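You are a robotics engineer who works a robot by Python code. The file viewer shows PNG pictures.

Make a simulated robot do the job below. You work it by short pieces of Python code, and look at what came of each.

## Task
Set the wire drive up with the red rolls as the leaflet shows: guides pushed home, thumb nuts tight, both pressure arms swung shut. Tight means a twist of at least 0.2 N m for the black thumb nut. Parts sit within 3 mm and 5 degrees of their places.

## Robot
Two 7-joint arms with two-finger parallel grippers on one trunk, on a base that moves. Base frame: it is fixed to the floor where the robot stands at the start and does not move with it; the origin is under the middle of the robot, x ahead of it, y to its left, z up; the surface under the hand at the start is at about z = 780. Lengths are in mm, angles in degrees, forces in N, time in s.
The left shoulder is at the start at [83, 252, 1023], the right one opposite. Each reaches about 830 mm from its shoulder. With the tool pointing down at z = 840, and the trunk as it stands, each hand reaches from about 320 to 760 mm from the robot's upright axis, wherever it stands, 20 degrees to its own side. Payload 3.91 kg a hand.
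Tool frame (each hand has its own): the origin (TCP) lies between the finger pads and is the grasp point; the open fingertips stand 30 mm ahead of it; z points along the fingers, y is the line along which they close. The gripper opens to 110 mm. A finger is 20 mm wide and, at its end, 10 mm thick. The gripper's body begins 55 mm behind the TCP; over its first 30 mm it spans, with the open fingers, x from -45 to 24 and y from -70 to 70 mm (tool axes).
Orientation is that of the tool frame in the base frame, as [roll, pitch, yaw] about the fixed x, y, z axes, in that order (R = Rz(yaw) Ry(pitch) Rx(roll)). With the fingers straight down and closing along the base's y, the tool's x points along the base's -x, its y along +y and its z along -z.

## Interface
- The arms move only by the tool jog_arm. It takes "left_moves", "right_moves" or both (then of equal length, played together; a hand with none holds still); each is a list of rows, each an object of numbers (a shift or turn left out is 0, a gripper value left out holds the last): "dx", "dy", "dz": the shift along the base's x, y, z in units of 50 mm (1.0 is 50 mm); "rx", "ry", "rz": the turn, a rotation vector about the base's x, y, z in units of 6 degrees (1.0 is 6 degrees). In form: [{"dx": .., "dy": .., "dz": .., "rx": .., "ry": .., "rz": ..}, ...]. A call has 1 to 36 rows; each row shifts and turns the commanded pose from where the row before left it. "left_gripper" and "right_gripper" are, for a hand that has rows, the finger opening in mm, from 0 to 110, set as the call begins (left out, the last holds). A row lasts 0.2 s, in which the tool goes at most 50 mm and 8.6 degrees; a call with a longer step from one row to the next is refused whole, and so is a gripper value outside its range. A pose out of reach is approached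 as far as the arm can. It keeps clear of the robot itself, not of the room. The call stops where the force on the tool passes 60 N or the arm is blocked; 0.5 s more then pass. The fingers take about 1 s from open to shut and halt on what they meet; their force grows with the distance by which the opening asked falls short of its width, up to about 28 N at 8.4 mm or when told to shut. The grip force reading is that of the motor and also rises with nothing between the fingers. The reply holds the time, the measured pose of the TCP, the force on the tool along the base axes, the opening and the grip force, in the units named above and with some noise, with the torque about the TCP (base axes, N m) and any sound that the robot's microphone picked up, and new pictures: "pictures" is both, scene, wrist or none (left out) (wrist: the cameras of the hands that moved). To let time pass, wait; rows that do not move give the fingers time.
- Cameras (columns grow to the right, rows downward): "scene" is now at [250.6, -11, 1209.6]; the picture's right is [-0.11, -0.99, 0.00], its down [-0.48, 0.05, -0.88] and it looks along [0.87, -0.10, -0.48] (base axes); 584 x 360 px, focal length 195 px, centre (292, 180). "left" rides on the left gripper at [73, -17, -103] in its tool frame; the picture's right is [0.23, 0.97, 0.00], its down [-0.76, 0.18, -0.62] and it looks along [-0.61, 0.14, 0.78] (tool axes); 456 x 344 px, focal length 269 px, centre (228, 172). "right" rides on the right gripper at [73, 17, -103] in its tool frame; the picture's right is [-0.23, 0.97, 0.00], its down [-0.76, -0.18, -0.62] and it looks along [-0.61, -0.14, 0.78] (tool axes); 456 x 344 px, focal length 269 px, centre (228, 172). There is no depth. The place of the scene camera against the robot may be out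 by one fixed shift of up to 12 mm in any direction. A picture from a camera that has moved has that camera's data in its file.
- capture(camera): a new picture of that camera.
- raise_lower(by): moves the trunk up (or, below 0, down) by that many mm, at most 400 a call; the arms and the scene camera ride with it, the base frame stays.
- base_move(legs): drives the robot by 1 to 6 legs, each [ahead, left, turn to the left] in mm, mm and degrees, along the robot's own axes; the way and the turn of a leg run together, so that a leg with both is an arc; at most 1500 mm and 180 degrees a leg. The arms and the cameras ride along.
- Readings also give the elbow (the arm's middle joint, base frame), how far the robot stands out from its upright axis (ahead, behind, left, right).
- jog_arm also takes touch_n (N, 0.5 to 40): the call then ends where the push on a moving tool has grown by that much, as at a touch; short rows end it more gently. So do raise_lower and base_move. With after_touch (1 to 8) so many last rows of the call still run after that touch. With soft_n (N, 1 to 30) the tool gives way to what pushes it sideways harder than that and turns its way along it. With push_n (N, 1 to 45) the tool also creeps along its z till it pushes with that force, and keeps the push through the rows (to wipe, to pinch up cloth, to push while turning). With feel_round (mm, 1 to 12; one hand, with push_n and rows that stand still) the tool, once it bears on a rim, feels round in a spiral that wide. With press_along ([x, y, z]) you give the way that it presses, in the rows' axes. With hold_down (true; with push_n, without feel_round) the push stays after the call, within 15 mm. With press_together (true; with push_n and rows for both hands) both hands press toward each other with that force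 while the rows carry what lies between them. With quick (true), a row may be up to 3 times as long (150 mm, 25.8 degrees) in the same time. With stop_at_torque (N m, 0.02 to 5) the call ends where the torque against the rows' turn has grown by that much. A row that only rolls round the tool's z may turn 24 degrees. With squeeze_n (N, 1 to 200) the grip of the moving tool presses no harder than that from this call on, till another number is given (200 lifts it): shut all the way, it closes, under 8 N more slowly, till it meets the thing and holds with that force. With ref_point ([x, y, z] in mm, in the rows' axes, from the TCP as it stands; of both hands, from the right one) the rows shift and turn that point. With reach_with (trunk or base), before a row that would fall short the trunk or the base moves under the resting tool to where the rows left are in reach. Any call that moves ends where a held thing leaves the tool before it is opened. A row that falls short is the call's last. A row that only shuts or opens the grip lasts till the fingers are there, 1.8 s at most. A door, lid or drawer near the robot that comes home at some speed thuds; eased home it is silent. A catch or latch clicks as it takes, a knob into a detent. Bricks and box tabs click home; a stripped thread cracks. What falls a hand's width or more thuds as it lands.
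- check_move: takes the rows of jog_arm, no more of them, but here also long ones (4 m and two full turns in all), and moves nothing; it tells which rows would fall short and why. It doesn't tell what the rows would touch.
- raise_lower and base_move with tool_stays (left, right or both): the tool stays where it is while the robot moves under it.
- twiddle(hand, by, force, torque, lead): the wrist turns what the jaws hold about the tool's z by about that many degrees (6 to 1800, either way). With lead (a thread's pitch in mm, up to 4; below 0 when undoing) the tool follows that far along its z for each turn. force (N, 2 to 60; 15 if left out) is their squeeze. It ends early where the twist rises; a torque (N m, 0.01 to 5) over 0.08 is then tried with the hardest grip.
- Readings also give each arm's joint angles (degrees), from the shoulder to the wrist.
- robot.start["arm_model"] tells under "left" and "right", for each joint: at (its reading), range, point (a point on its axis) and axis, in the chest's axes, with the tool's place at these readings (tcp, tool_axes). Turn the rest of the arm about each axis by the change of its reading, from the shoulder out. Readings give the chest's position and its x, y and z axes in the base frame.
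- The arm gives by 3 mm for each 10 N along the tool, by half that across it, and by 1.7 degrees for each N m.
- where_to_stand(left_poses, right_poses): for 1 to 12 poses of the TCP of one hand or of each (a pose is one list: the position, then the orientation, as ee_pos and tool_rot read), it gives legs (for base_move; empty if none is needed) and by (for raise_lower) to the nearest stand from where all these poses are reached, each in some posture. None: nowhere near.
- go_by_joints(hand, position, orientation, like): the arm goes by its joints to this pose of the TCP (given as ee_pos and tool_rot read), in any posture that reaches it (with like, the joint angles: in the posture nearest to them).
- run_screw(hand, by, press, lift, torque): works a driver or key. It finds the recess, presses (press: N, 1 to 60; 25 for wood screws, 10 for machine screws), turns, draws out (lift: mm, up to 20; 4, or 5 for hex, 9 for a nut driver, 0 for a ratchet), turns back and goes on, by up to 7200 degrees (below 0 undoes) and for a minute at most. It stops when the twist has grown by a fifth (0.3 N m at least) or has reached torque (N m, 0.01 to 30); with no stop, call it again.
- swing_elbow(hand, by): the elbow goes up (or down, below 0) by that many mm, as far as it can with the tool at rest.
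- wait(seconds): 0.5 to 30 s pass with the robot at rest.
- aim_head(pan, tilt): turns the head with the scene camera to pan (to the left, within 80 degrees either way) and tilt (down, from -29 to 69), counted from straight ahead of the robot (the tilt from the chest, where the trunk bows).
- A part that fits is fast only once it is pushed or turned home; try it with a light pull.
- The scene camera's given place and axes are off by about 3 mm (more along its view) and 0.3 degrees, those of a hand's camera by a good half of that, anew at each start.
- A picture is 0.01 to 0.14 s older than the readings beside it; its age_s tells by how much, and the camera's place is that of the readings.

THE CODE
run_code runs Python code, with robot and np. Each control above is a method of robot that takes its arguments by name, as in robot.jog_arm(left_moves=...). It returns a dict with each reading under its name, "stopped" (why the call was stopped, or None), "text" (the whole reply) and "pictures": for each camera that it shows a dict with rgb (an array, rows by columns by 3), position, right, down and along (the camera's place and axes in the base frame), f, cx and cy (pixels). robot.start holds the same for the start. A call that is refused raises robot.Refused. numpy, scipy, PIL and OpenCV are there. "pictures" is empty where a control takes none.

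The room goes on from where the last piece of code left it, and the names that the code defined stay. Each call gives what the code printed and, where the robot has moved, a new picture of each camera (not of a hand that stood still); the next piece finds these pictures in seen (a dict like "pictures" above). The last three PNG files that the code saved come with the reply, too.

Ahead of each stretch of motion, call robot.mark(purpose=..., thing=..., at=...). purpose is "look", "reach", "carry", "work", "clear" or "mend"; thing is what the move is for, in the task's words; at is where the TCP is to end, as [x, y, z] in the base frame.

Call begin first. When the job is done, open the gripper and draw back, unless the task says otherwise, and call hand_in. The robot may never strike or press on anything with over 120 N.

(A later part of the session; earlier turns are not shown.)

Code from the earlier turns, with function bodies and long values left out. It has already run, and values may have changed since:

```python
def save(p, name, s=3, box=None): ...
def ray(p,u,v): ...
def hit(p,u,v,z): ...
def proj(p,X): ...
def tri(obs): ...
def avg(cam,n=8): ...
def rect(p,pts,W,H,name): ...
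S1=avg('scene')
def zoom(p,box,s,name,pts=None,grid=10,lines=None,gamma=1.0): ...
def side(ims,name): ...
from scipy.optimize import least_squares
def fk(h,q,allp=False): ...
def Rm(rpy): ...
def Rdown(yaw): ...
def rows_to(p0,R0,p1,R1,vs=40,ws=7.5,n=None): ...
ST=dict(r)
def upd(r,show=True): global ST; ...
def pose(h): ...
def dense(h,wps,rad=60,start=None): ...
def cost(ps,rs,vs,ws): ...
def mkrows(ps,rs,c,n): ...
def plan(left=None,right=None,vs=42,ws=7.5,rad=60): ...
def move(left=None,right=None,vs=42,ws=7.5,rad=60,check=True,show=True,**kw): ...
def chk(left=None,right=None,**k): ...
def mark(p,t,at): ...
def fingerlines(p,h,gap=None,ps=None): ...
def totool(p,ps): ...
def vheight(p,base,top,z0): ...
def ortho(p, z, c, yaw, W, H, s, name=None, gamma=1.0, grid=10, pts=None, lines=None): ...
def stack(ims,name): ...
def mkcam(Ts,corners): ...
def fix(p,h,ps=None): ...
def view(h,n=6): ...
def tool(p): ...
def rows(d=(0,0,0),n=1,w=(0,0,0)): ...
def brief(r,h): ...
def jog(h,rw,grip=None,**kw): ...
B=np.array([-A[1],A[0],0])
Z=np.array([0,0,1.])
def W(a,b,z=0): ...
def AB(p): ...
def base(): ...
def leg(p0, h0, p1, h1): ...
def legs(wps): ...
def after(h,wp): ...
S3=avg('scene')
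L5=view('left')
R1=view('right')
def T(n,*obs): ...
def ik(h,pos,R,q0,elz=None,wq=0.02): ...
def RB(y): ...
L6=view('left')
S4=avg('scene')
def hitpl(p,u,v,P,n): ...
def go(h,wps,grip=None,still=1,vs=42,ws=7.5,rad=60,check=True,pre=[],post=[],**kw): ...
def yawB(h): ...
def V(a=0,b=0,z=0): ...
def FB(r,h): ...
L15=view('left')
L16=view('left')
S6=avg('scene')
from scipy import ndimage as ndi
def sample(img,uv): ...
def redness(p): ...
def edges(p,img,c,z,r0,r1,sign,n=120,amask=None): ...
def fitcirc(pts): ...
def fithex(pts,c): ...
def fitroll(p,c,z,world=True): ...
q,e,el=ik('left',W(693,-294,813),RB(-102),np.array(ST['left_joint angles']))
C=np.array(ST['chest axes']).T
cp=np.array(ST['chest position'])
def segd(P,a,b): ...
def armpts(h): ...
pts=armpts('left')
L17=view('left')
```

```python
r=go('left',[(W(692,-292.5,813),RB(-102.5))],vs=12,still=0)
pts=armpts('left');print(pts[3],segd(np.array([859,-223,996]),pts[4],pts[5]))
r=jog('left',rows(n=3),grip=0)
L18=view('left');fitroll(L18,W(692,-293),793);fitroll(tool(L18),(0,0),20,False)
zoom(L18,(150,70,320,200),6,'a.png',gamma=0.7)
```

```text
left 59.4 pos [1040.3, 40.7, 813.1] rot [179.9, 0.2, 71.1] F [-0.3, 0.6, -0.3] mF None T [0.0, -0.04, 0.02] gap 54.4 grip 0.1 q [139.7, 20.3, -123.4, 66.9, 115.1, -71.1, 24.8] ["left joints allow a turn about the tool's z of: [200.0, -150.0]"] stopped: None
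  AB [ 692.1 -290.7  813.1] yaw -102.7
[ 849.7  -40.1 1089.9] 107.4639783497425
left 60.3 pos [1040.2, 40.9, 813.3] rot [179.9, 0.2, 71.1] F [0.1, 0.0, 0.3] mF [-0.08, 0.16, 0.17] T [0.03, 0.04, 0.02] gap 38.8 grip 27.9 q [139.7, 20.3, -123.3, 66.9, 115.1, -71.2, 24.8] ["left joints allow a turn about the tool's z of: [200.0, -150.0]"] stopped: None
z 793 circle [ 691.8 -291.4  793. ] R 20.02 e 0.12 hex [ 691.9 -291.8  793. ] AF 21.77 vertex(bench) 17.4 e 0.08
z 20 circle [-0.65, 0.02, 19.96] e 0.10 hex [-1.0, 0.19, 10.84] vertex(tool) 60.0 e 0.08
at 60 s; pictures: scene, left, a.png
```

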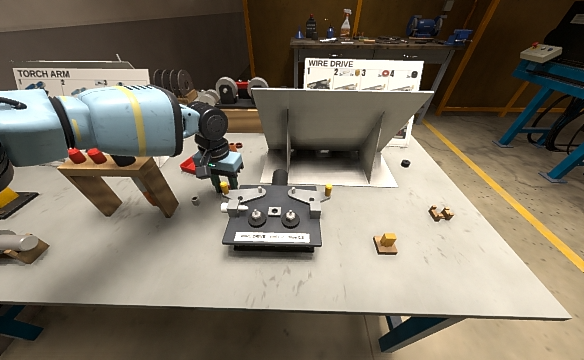

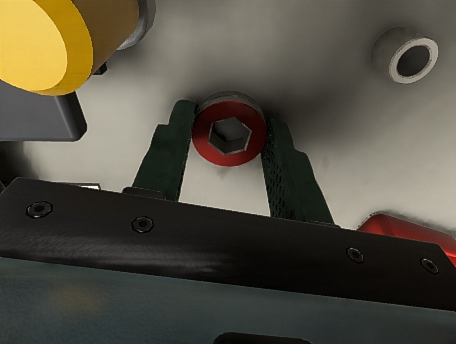

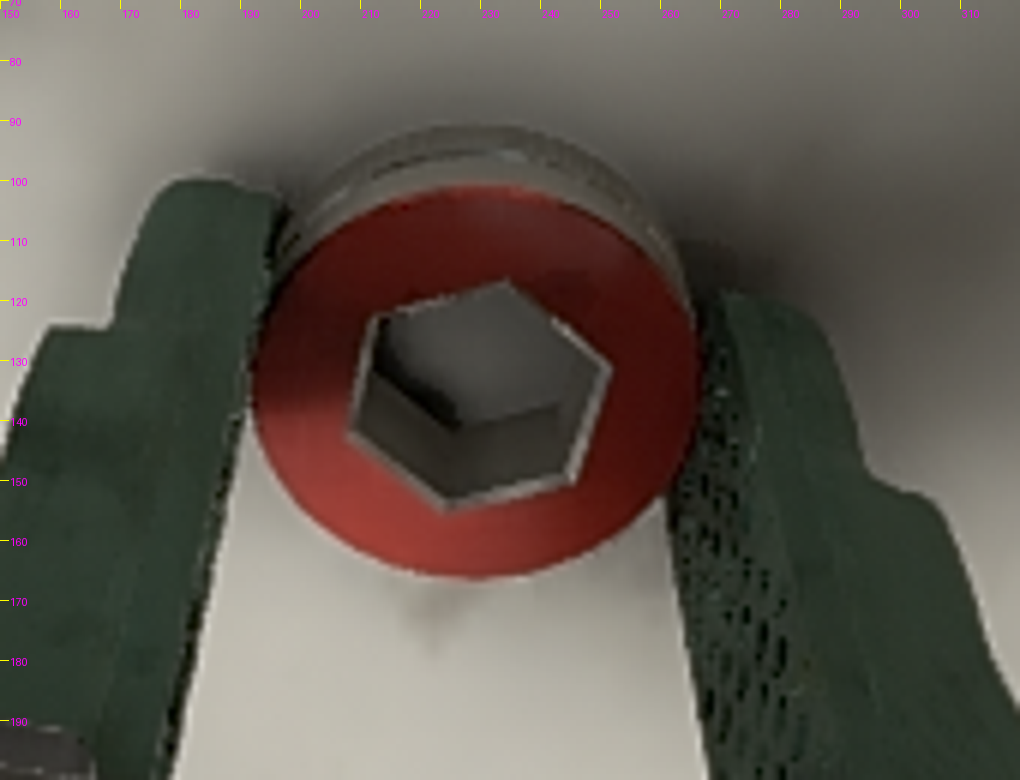

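```python
mark("carry","red roll",W(730,-150,945))
r=go('left',[(W(692,-291,940),RB(-101)),(W(730,-150,945),RB(-90))],pre=rows((0,0,5),1),rad=35,still=0)
print(AB(hit(R1,286.5,111.3,820)))
mark("reach","brass guide",W(294,-130,905))
r=brief(robot.go_by_joints(hand='right',position=[float(x) for x in W(294,-130,905)],orientation=[180,0,180-96.25],like=[124,46,-80,112,96,-100,67]),'right')
print(AB(pose('right')[0]),AB(ST['right_elbow']))
R2=view('right');zoom(R2,(0,0,456,250),3,'a.png',grid=20)
```

```text
left 62.6 pos [1093.2, 174.6, 944.4] rot [179.9, -0.3, 84.0] F [0.3, 0.8, -1.1] mF None T [0.01, -0.01, -0.01] gap 38.8 grip 28.5 q [152.5, 44.2, -107.4, 104.1, 109.9, -88.2, 56.0] ["left joints allow a turn about the tool's z of: [230.0, -120.0]"] stopped: None
  AB [ 730.1 -151.8  944.4] yaw -89.8
[ 295.1 -131.   820. ]
right 67.1 pos [662.6, 243.6, 904.7] rot [179.9, 0.0, 84.0] F [0.3, 0.3, 0.3] mF None T [-0.02, 0.03, 0.0] gap 110.0 grip 0.0 q [125.5, 47.0, -78.3, 112.7, 95.5, -101.2, 66.8] [] stopped: None
[ 294.5 -130.1  904.7] [  30.7   14.5 1030.8]
at 67 s; pictures: scene, right, left, a.png
```

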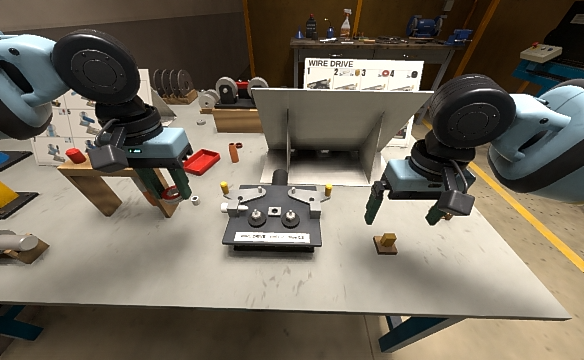

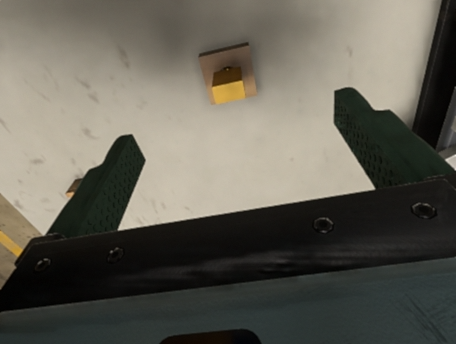

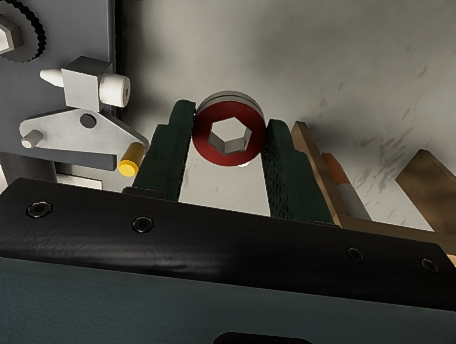

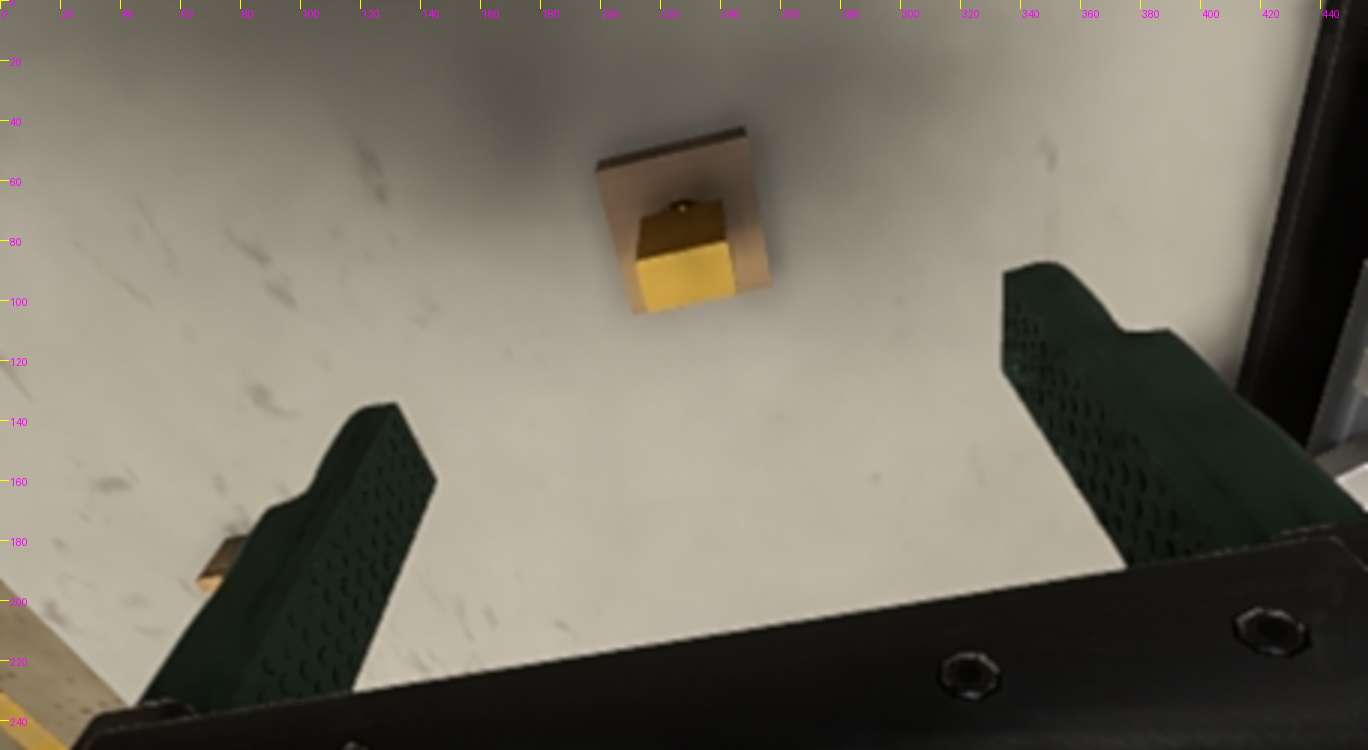

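```python
S7=avg('scene')
side([zoom(R2,(190,35,265,112),11,None,grid=5,gamma=0.6),zoom(S7,(365,222,405,262),16,None,grid=5)],'a.png')
T('c1',(R2,212,87),(R1,279.6,108.3))
T('c2',(R2,242.3,80.3),(R1,292.7,106.3))
T('c3',(R2,245.5,97.5),(R1,293.4,114))
T('c4',(R2,216,104),(R1,280.2,116))
T('holder',(R2,248.3,42),(R1,293,88.6))
T('holder',(R2,199,53.5),(R1,271,92.8))
for z in(816,818,820,822):print([AB(hit(R2,u,v,z)) for u,v in[(212,87),(242.3,80.3),(245.5,97.5),(216,104)]])
```

```text
c1 [ 283.1 -121.6  824. ] [[0.3, -1.2], [-0.2, 0.5]]
c2 [ 304.8 -120.8  827.2] [[0.4, -0.9], [-0.2, 0.4]]
c3 [ 304.4 -131.   834. ] [[-0.0, 0.1], [0.0, -0.1]]
c4 [ 282.8 -133.8  827.3] [[0.0, -0.1], [-0.0, 0.1]]
holder [ 313.9 -108.3  784.4] [[0.5, -0.6], [-0.3, 0.3]]
holder [ 274.7 -107.4  785.7] [[0.4, -0.9], [-0.2, 0.4]]
[array([ 281.5, -125.3,  816. ]), array([ 304.1, -125.4,  816. ]), array([ 304. , -138.7,  816. ]), array([ 281.1, -138.8,  816. ])]
[array([ 281.8, -124.6,  818. ]), array([ 304.1, -124.7,  818. ]), array([ 304. , -137.8,  818. ]), array([ 281.4, -137.9,  818. ])]
[array([ 282.1, -123.9,  820. ]), array([ 304.2, -123.9,  820. ]), array([ 304.1, -137. ,  820. ]), array([ 281.7, -137.1,  820. ])]
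[array([ 282.4, -123.1,  822. ]), array([ 304.2, -123.2,  822. ]), array([ 304.1, -136.1,  822. ]), array([ 281.9, -136.2,  822. ])]
at 67 s; pictures: a.png
```

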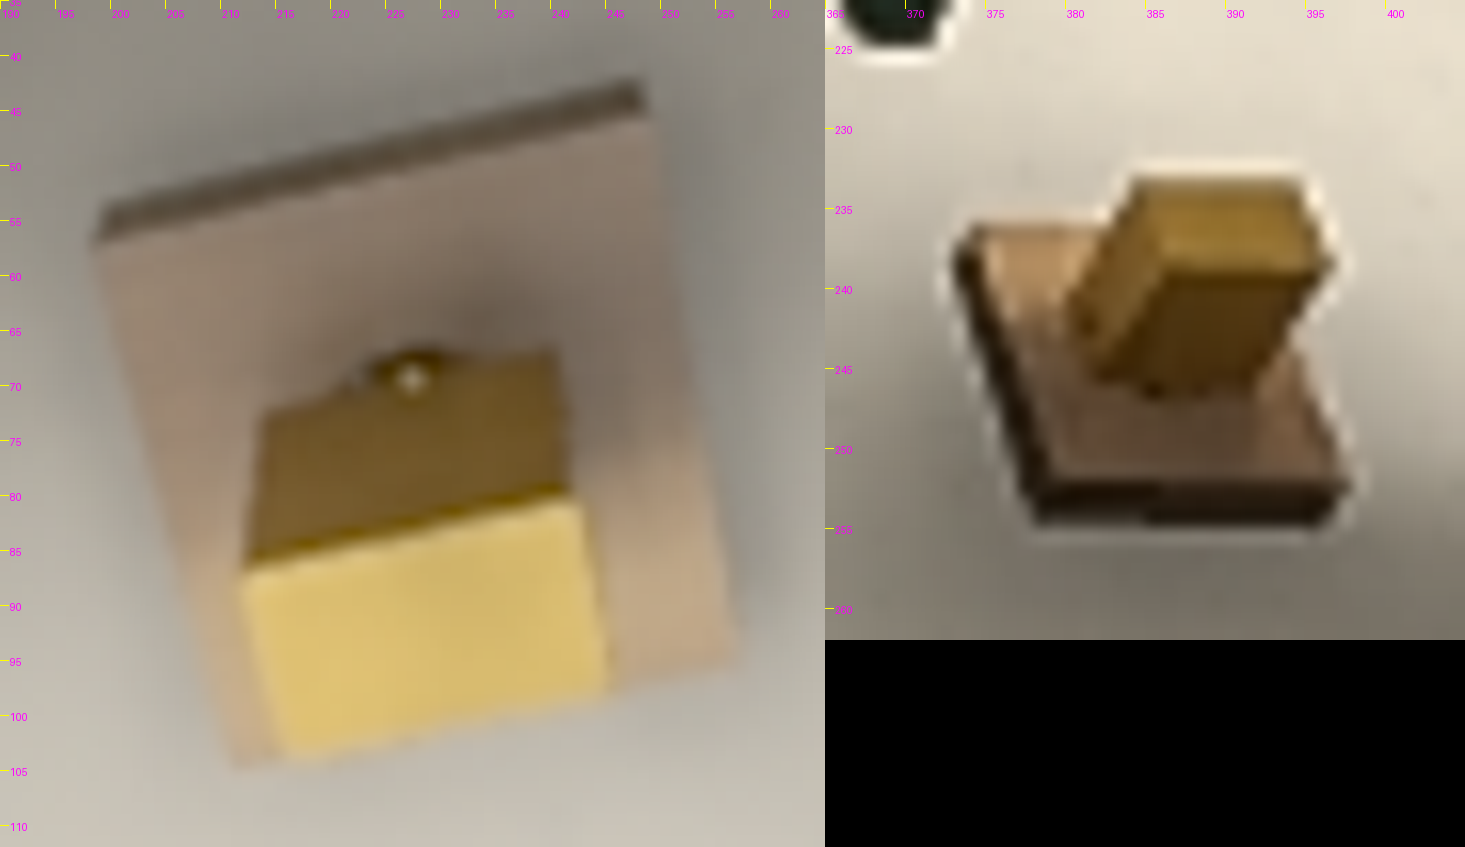

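```python
mark("reach","brass guide",W(293,-130,835))
r=go('right',[(W(293,-130,860),RB(-90.2))],grip=36,vs=12)
R3=view('right')
zoom(R3,(160,60,300,180),9,'a.png',grid=5,gamma=0.6,lines=fingerlines(R3,'right'))
```

```text
right 68.5 pos [660.6, 244.3, 859.2] rot [-179.9, -0.1, 83.4] F [0.3, -0.1, 0.4] mF None T [-0.03, 0.02, -0.02] gap 36.0 grip 0.0 q [120.6, 48.0, -80.2, 114.0, 90.4, -97.4, 66.9] ["right joints allow a turn about the tool's z of: [100.0, -230.0]"] stopped: None
  AB [ 292.5 -129.6  859.2] yaw -90.4
at 68 s; pictures: scene, right, a.png
```

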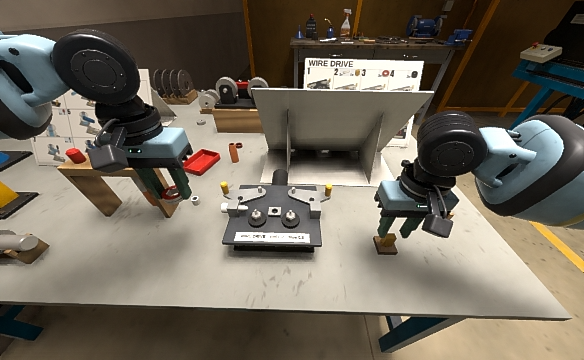

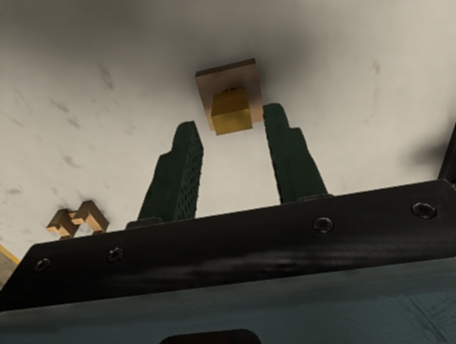

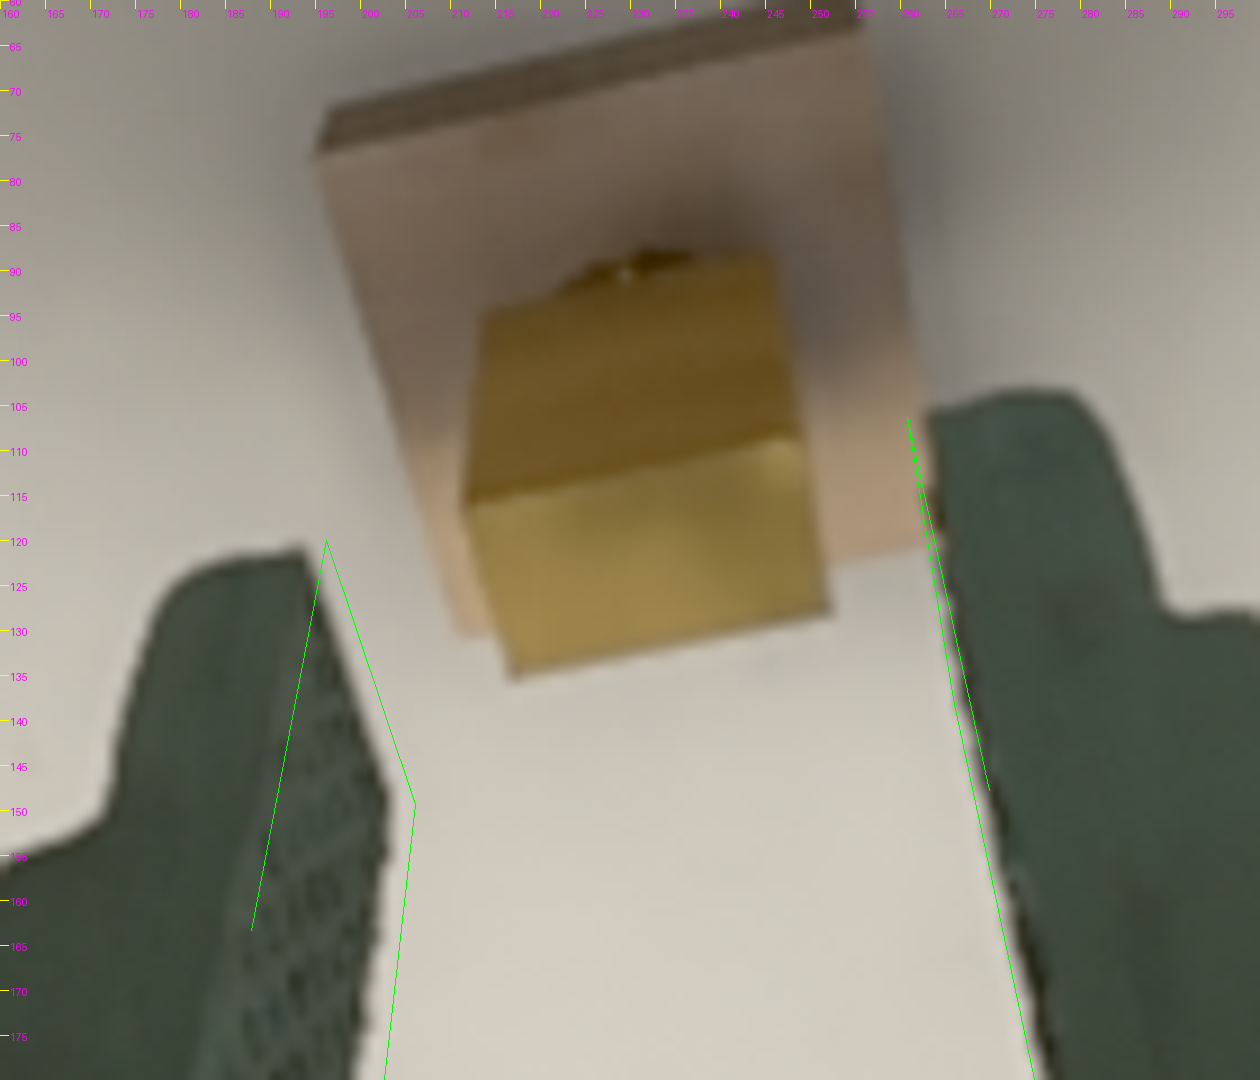

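```python
c3=[(211.4,116),(249.3,108),(252.6,128.3),(216.4,135.8)];c2=[(212,87),(242.3,80),(245.5,97.5),(216,104)]
for a,b in zip(c2,c3):T('c',(R2,*a),(R3,*b))
T('holder',(R2,199.3,53.5),(R3,196.3,71.8))
tp=np.array([AB(hit(R3,u,v,821)) for u,v in c3]);print(tp,tp.mean(0))
print('body bottom',AB(hitpl(R3,213.7,94.6,W(*tp[0]),B)),AB(hitpl(R3,246,87.7,W(*tp[1]),B)),vheight(R3,(196.3,71.8),(194.6,77.3),781))
c=tp.mean(0);assert np.linalg.norm(c[:2]-[293,-130])<3
r=go('right',[(W(c[0],c[1],835),RB(-90.2))],vs=12,still=0)
r=jog('right',rows(n=3),grip=0)
R4=view('right');zoom(R4,(160,60,300,180),8,'a.png',grid=5,gamma=0.6)
```

```text
c [ 281.5 -124.5  818. ] [[-0.4, -0.1], [0.5, 0.1]]
c [ 304.1 -124.1  818.8] [[-0.1, 0.0], [0.1, -0.0]]
c [ 303.9 -136.8  820.4] [[-0.3, 0.1], [0.4, -0.1]]
c [ 281.5 -136.5  821. ] [[-0.4, -0.0], [0.5, 0.0]]
holder [ 272.2 -110.7  773.5] [[-0.4, -0.2], [0.5, 0.2]]
[[ 281.8 -122.9  821. ]
 [ 304.1 -123.1  821. ]
 [ 303.6 -136.4  821. ]
 [ 281.2 -136.5  821. ]] [ 292.7 -129.7  821. ]
body bottom [ 281.8 -122.9  789.7] [ 303.8 -123.1  790.2] (array([643.9, 267.5, 781. ]), np.float64(10.7), np.float64(0.15))
right 69.7 pos [659.9, 244.1, 835.8] rot [180.0, -0.1, 83.4] F [-0.3, 0.6, -0.2] mF None T [-0.05, 0.03, 0.01] gap 36.0 grip 0.1 q [118.0, 48.1, -81.2, 114.1, 87.6, -95.3, 66.6] ["right joints allow a turn about the tool's z of: [100.0, -230.0]"] stopped: None
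  AB [ 291.8 -129.9  835.8] yaw -90.4
right 70.7 pos [659.9, 244.1, 835.5] rot [180.0, -0.1, 83.4] F [0.8, -0.4, -0.2] mF [0.08, -0.16, 0.25] T [0.01, -0.02, 0.0] gap 21.5 grip 28.1 q [117.9, 48.1, -81.3, 114.1, 87.6, -95.3, 66.7] ["right joints allow a turn about the tool's z of: [100.0, -230.0]"] stopped: None
at 71 s; pictures: scene, right, a.png
```

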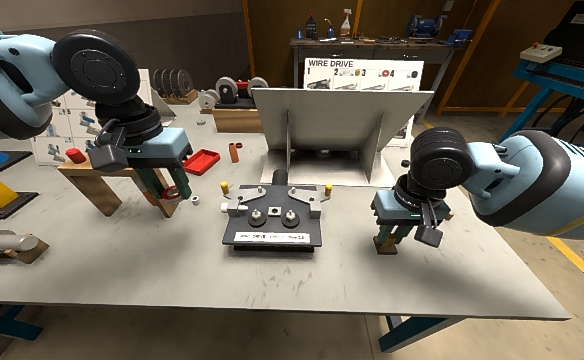

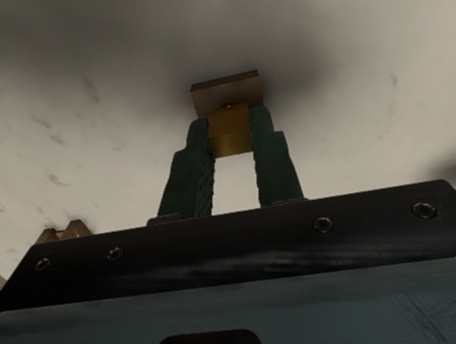

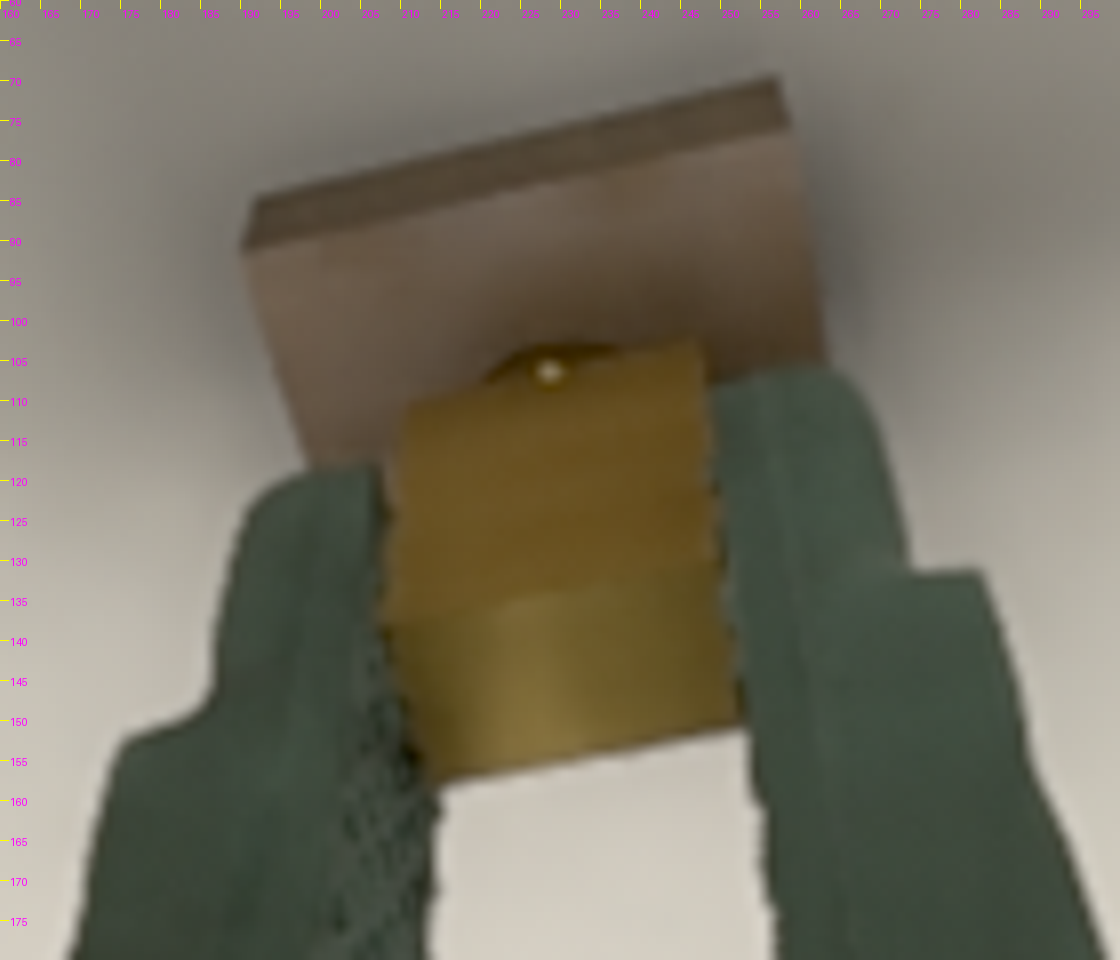

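```python
mark("carry","brass guide",W(543,-172.8,895))
r=go('right',[(W(292,-130,950),None),(W(543,-172.8,948),RB(-90.3))],pre=rows((0,0,5),1)+rows((0,0,12),1),rad=45)
R5=view('right');S8=avg('scene');zoom(R5,(120,30,340,180),7,'a.png',grid=5,gamma=0.7)
zoom(S8,(240,170,320,235),12,'b.png',grid=5,gamma=0.8)
```

```text
right 73.4 pos [906.4, 173.6, 949.8] rot [180.0, -0.1, 83.4] F [-0.6, -0.4, -0.1] mF None T [-0.04, 0.01, 0.0] gap 21.5 grip 27.7 q [134.1, 3.9, -82.9, 76.2, 97.7, -99.8, 74.7] ["right joints allow a turn about the tool's z of: [100.0, -240.0]"] stopped: None
  AB [ 544.5 -173.2  949.8] yaw -90.4
at 73 s; pictures: scene, right, a.png, b.png
```

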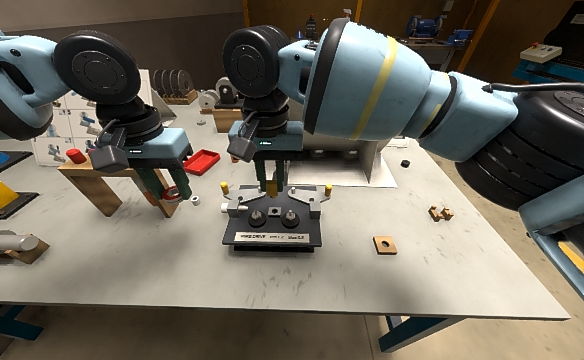

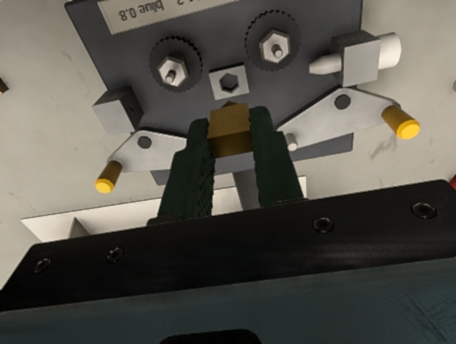

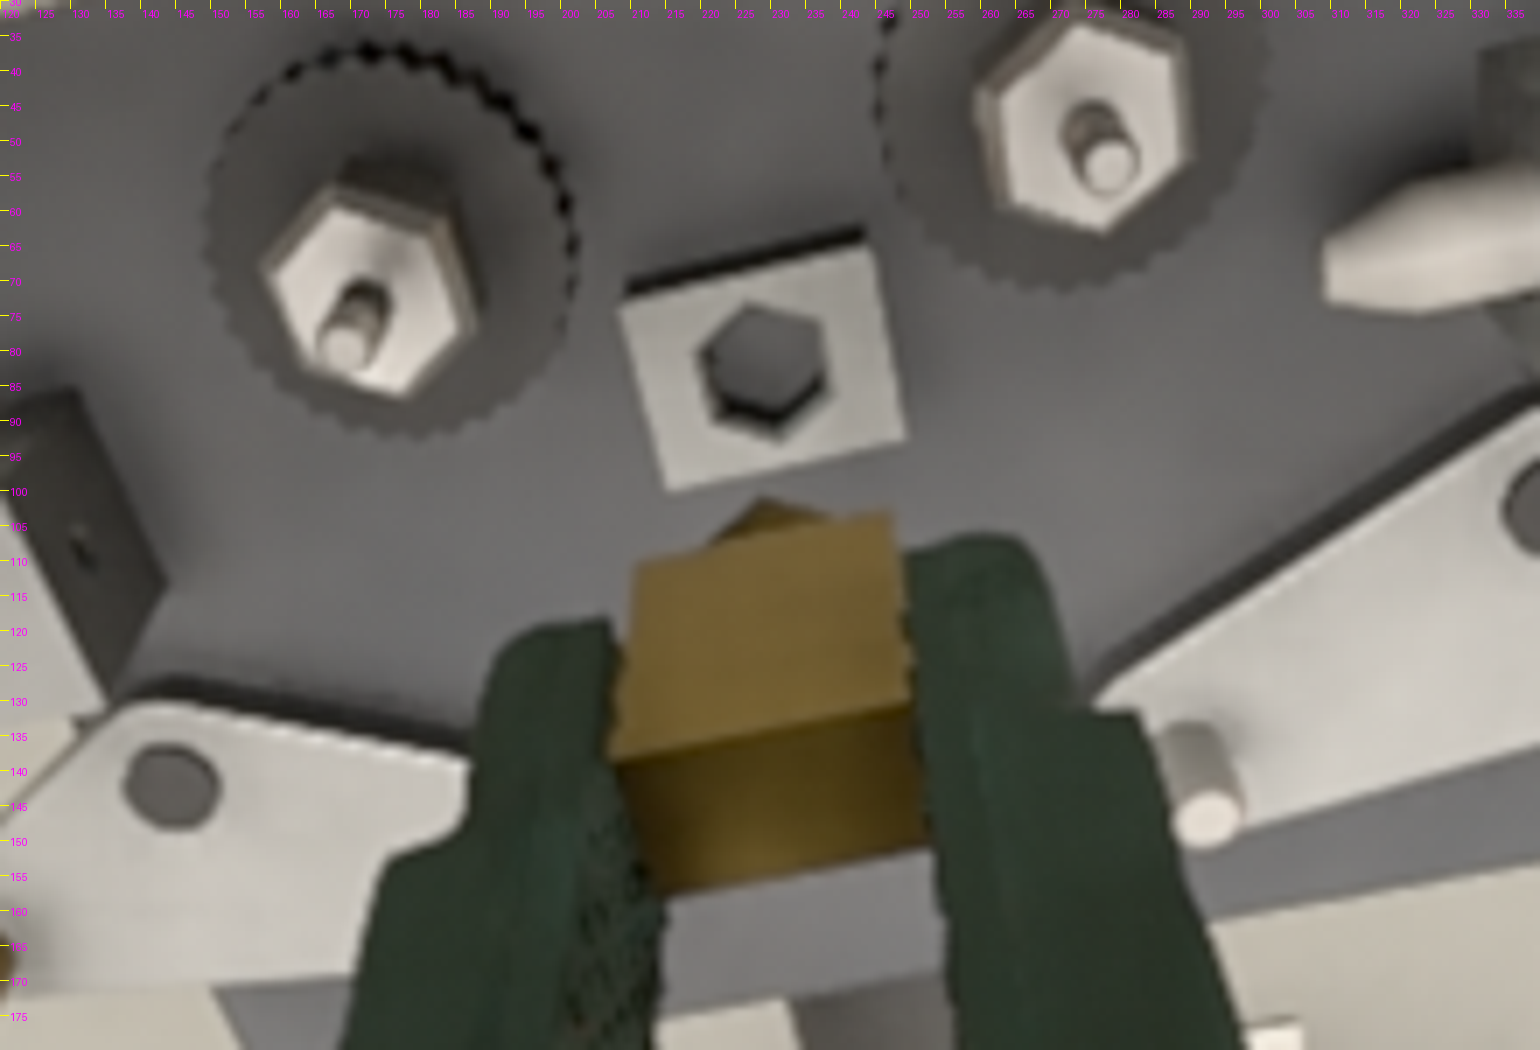

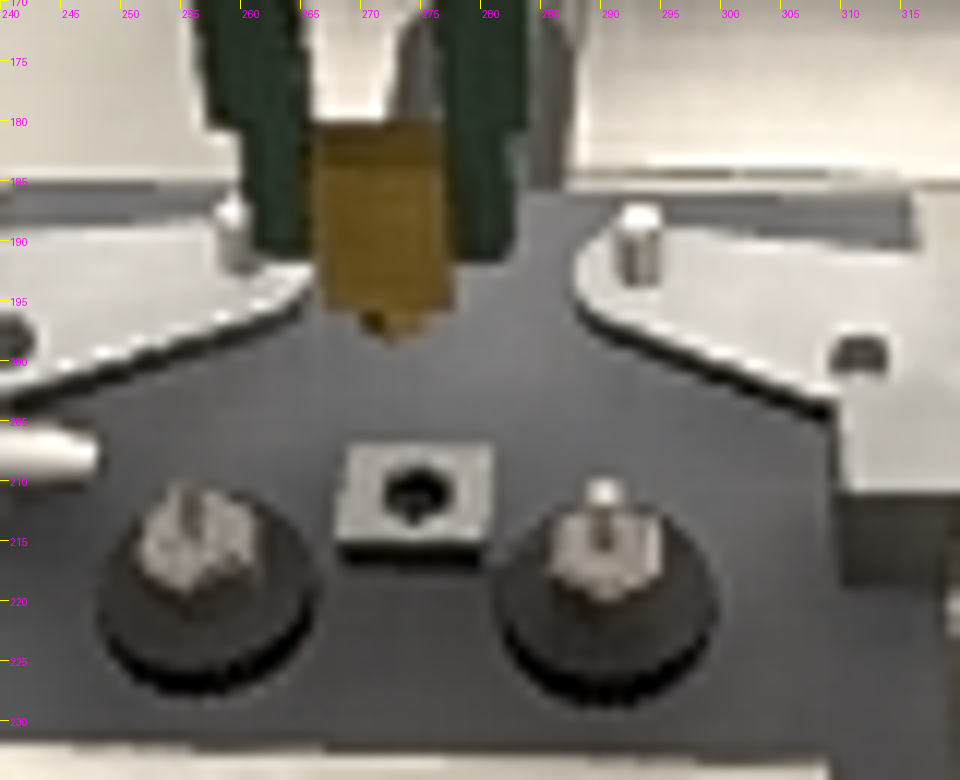

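```python
sr=[(208.2,73.6),(244.3,64.8),(249.5,92.7),(215.3,100.2)];sl=[(109.5,120.6),(136,123.8),(137.3,141),(112,138)]
for a,b in zip(sr,sl):T('s',(R5,*a),(L5,*b))
T('stud R',(R5,169.2,79.8),(L5,74,121.7));T('stud L',(R5,278.8,54),(L5,151.6,130.8))
T('pivot R',(R5,144.5,142.3),(L5,50.2,148.7));T('pin L',(R5,292.3,147),(L5,160.2,184.5))
T('hexR v',(R5,168.2,59.3),(L5,77.8,106.7));T('hexL v',(R5,274,33.3),(L5,154,115.8))
T('pivot L',(R5,342.5,102),(L6,143.7,23))
for z in(846,847,848,849):
    q=np.array([AB(hit(R5,u,v,z)) for u,v in sr]);print(z,q.mean(0),q[1]-q[0],q[2]-q[1],q[2]-q[3], np.array([AB(hit(L5,u,v,z)) for u,v in sl]).mean(0))
for z in(14,15,16):print([hit(tool(R5),u,v,z) for u,v in[(206.7,138.5),(251,130),(253,151),(213,158.3)]])
print('bottom',hitpl(tool(R5),210.6,110.5,np.array([6.5,0,0]),np.array([1.,0,0])),hitpl(tool(R5),247.5,102.5,np.array([6.5,0,0]),np.array([1.,0,0])),hitpl(tool(R5),229,100.7,np.array([6.5,0,0]),np.array([1.,0,0])))
```

```text
s [ 529.8 -161.2  850.9] [[-0.0, -0.0], [0.0, 0.0]]
s [ 557.3 -160.8  851.8] [[-0.1, -0.1], [0.1, 0.1]]
s [ 557.1 -182.3  851.9] [[-0.2, -0.2], [0.1, 0.2]]
s [ 529.5 -182.7  850.8] [[-0.1, -0.1], [0.1, 0.1]]
stud R [ 507.6 -151.1  877.2] [[0.2, 0.1], [-0.1, -0.1]]
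stud L [ 579.7 -151.4  877.5] [[-0.3, -0.2], [0.1, 0.2]]
pivot R [ 458.1 -206.4  850.7] [[0.1, 0.0], [-0.1, -0.0]]
pin L [ 583.4 -230.8  865.6] [[-0.3, -0.4], [0.1, 0.3]]
hexR v [ 508.6 -141.2  866.1] [[-0.1, -0.0], [0.1, 0.0]]
hexL v [ 579.6 -142.   864.9] [[-0.3, -0.2], [0.1, 0.2]]
pivot L [ 626.9 -206.7  853.1] [[-0.8, 0.4], [0.3, 1.2]]
846 [ 543.1 -173.8  846. ] [28.2  0.   0. ] [ -0.2 -22.3   0. ] [28.3 -0.2  0. ] [ 541.4 -175.   846. ]
847 [ 543.2 -173.4  847. ] [28.  0.  0.] [ -0.2 -22.1   0. ] [28.2 -0.2  0. ] [ 541.8 -174.4  847. ]
848 [ 543.3 -173.   848. ] [27.9  0.   0. ] [ -0.2 -22.    0. ] [28.  -0.2  0. ] [ 542.2 -173.8  848. ]
849 [ 543.3 -172.7  849. ] [27.8  0.   0. ] [ -0.2 -21.9   0. ] [27.9 -0.2  0. ] [ 542.5 -173.1  849. ]
[array([  6.5, -12. ,  14. ]), array([ 6.3, 10.9, 14. ]), array([-6.5,  9.8, 14. ]), array([ -6.3, -12.1,  14. ])]
[array([  5.9, -12.2,  15. ]), array([ 5.7, 10.9, 15. ]), array([-7.1,  9.7, 15. ]), array([ -7. , -12.3,  15. ])]
[array([  5.3, -12.4,  16. ]), array([ 5.1, 10.9, 16. ]), array([-7.8,  9.7, 16. ]), array([ -7.6, -12.5,  16. ])]
bottom [  6.5 -11.6  45.9] [ 6.5 11.1 46. ] [ 6.5 -0.1 54.3]
at 73 s; pictures: none, as the robot has not moved
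```

```python
r=go('right',[(W(543.6,-172.7,906),RB(-90.3))],vs=14)
R6=view('right')
stack([ortho(p,848,W(543.3,-173)[:2],-6.25,60,44,12,gamma=0.7,grid=5,lines=[[(-14,-11),(14,-11),(14,11),(-14,11),(-14,-11)]]) for p in(R5,R6)],'a.png')
```

```text
right 74.7 pos [905.2, 173.6, 905.6] rot [-180.0, 0.4, 83.3] F [0.1, -0.3, -1.0] mF None T [0.0, -0.04, 0.01] gap 21.5 grip 28.1 q [130.0, 4.9, -84.9, 79.2, 94.0, -96.4, 75.9] ["right joints allow a turn about the tool's z of: [100.0, -240.0]"] stopped: None
  AB [ 543.3 -173.3  905.6] yaw -90.5
at 75 s; pictures: scene, right, a.png
```

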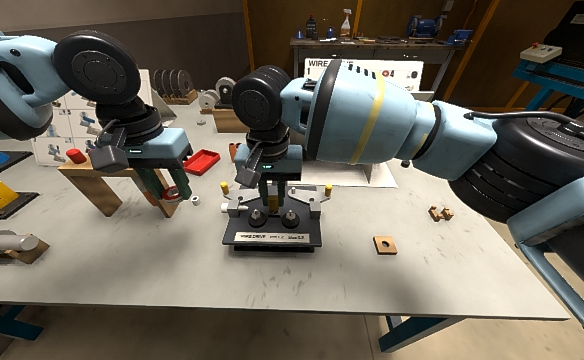

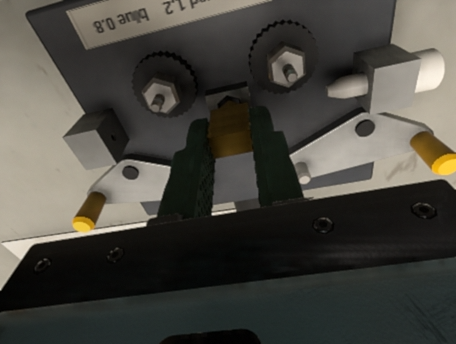

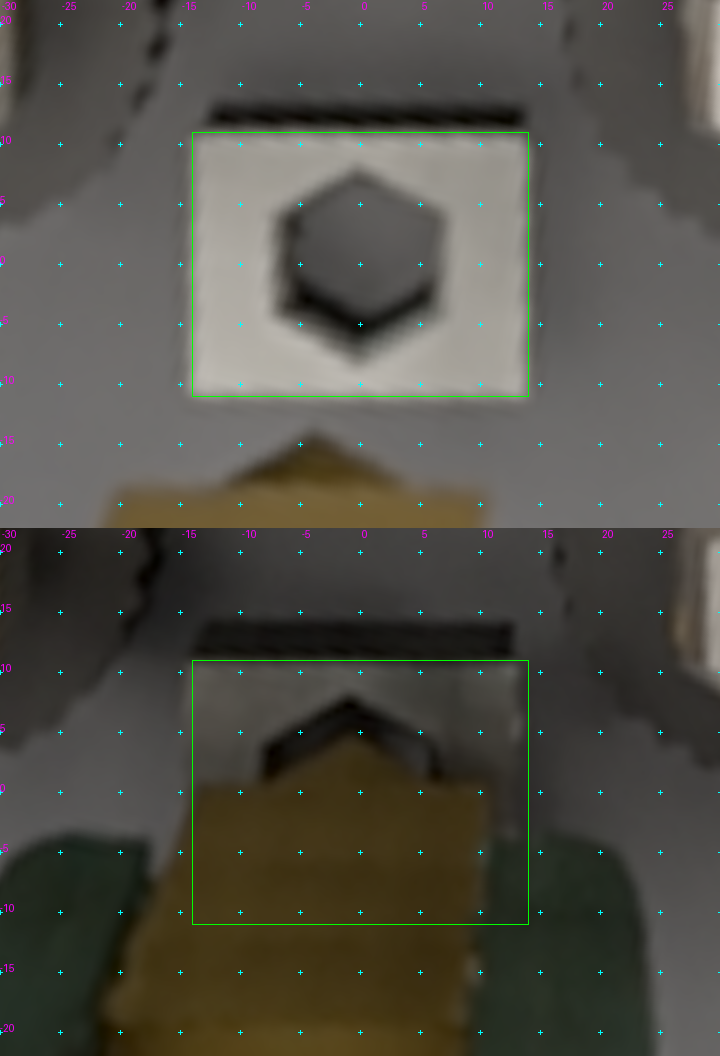

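```python
mark("work","brass guide",W(543,-172.7,894))
r=jog('right',rows(V(-0.3,0.6,-2),1)+rows(V(0,0,-13),7)+rows(n=3),touch_n=10);print(AB(pose('right')[0]),FB(r,'right'))
R7=view('right')
stack([ortho(p,848,W(543.3,-173)[:2],-6.25,60,44,10,gamma=0.6,grid=5,lines=[[(-14,-11),(14,-11),(14,11),(-14,11),(-14,-11)]]) for p in(R7,)],'a.png')
```

```text
right 77.1 pos [904.2, 174.5, 892.8] rot [-180.0, 0.4, 83.3] F [0.2, 0.1, 0.8] mF None T [0.05, 0.02, -0.07] gap 21.5 grip 27.7 q [129.9, 5.2, -86.4, 79.8, 94.1, -94.9, 76.1] ["right joints allow a turn about the tool's z of: [90.0, -240.0]", 'heard: snap', "stopped in row 9 (right hand): the force on the tool changed by as much as was asked; the commanded pose now lies on the row's line, as far along as the tool got"] stopped: stopped in row 9 (right hand): the force on the tool changed by as much as was asked; the commanded pose now lies on the row's line, as far along as the tool got
[ 542.2 -172.5  892.8] [0.2 0.1 0.8]
at 77 s; pictures: scene, right, a.png
```

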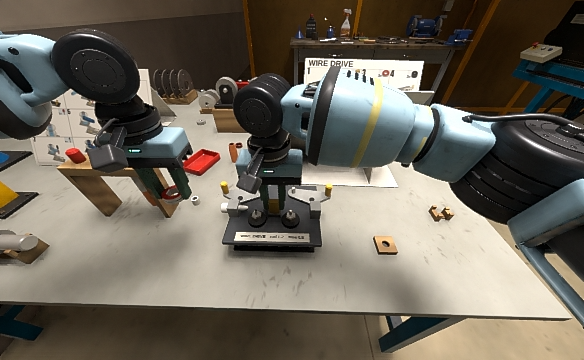

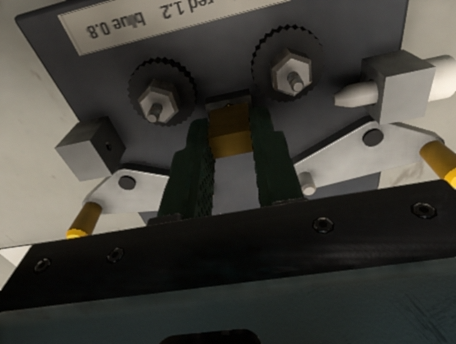

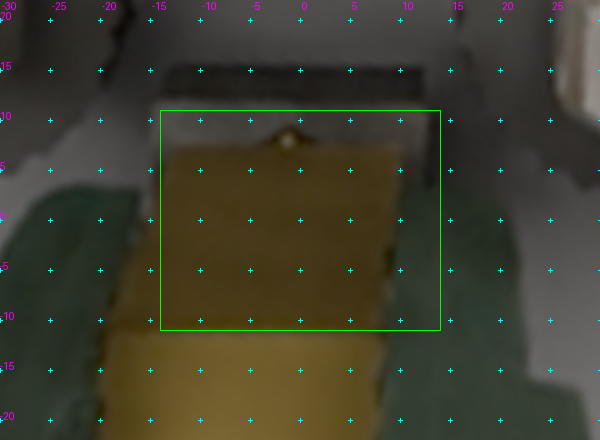

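```python
r=jog('right',rows(V(0,0,2.2),2)+rows(n=3));print(AB(pose('right')[0]),FB(r,'right'))
R8=view('right');L19=view('left')
side([zoom(R7,(190,80,280,165),7,None,gamma=0.6),zoom(R8,(190,80,280,165),7,None,gamma=0.6)],'a.png')
zoom(L19,(30,45,145,125),10,'b.png',gamma=0.8,grid=5)
```

```text
right 78.2 pos [904.2, 174.4, 892.8] rot [180.0, 0.4, 83.4] F [-0.4, 1.5, -6.1] mF [0.06, 0.46, -5.64] T [0.02, -0.01, -0.03] gap 21.5 grip 28.4 q [129.9, 5.2, -86.3, 79.8, 94.1, -94.9, 76.1] ["right joints allow a turn about the tool's z of: [120.0, -240.0]"] stopped: None
[ 542.2 -172.6  892.8] [ 0.   0.5 -5.6]
at 78 s; pictures: scene, a.png, b.png
```

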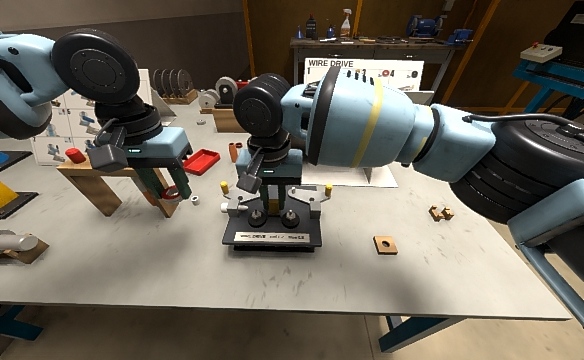

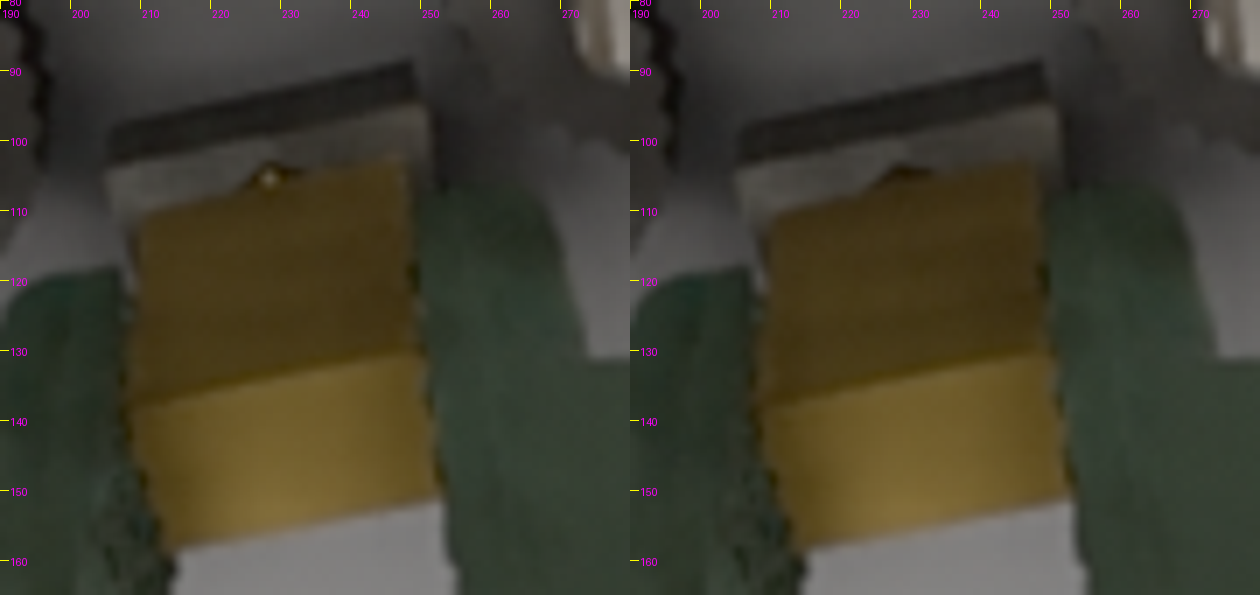

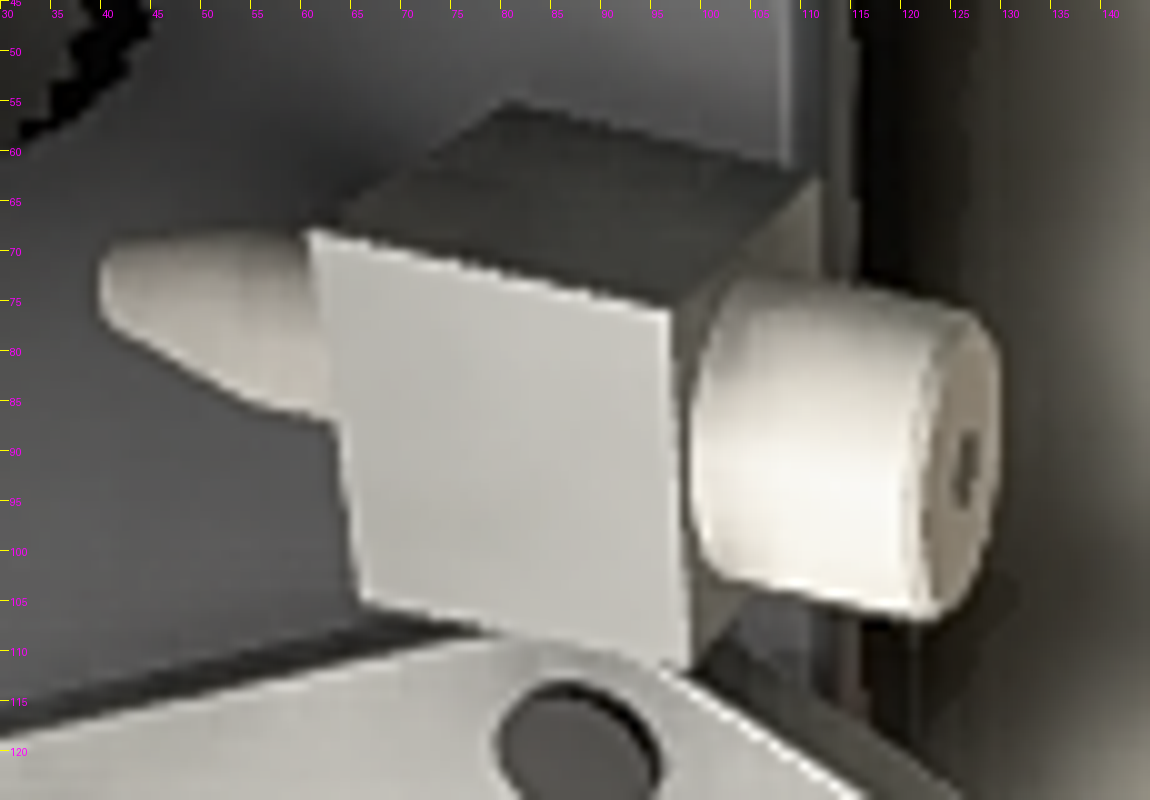

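```python
mark("clear","brass guide",W(310,-30,980))
r=jog('right',rows(n=2),grip=32)
r=go('right',[(W(542.2,-172.6,965),None),(W(310,-30,980),RB(-90))],rad=40,still=0)
L19=view('left');S9=avg('scene')
zoom(S9,(210,172,340,260),10,'a.png',grid=5)
print([AB(hit(L19,u,v,869)) for u,v in[(60.7,67.7),(97,76),(99.2,112.3),(66,105)]])
print('head rear',AB(hit(L19,126.6,92,857)))
print('far bench leg',AB(hit(S3,1255/3,370/3,0)),'blue machine',AB(hit(S3,1510/3,435/3,0)),AB(hit(S3,1655/3,535/3,0)),'line',AB(hit(S3,1752/3,810/3,0)))
for z in(300,500):print('box',[AB(hit(S1,u/3,v/3,z)) for u,v in[(1360,540),(1450,517),(1597,588)]])
print('grey leg',AB(hit(S1,1585/3,700/3,0)),AB(hit(S1,1752/3,500/3,800)))
```

```text
right 79.4 pos [904.3, 174.3, 892.9] rot [180.0, 0.3, 83.3] F [0.4, 0.1, 0.0] mF [0.09, 0.35, -0.37] T [-0.03, 0.0, -0.03] gap 32.2 grip 0.1 q [129.8, 5.2, -86.3, 79.8, 94.1, -94.9, 76.0] ["right joints allow a turn about the tool's z of: [90.0, -240.0]"] stopped: None
right 81.7 pos [690.4, 341.9, 983.0] rot [179.7, 0.3, 83.9] F [0.3, -0.7, -0.1] mF None T [0.01, -0.01, 0.0] gap 32.2 grip 0.0 q [140.5, 49.4, -77.2, 127.8, 113.7, -102.5, 82.7] ["right joints allow a turn about the tool's z of: [90.0, -260.0]"] stopped: None
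  AB [311.4 -29.4 983. ] yaw -89.9
[array([ 619.9, -159. ,  869. ]), array([ 642.5, -159.2,  869. ]), array([ 642.4, -185.9,  869. ]), array([ 619.9, -185.5,  869. ])]
head rear [ 658.2 -171.6  857. ]
far bench leg [-1165.6 -2374.8     0. ] blue machine [-1878.9 -1838.9     0. ] [-1869.  -1265.1     0. ] line [-1248.3  -422.7     0. ]
box [array([  962.9, -2137.9,   300. ]), array([ 1005. , -2526.8,   300. ]), array([  637.4, -2517.7,   300. ])]
box [array([  729.3, -1764.4,   500. ]), array([  762. , -2067.2,   500. ]), array([  475.8, -2060.1,   500. ])]
grey leg [  525.5 -2555.2     0. ] [  334.2 -1851.6   800. ]
at 82 s; pictures: scene, right, a.png
```

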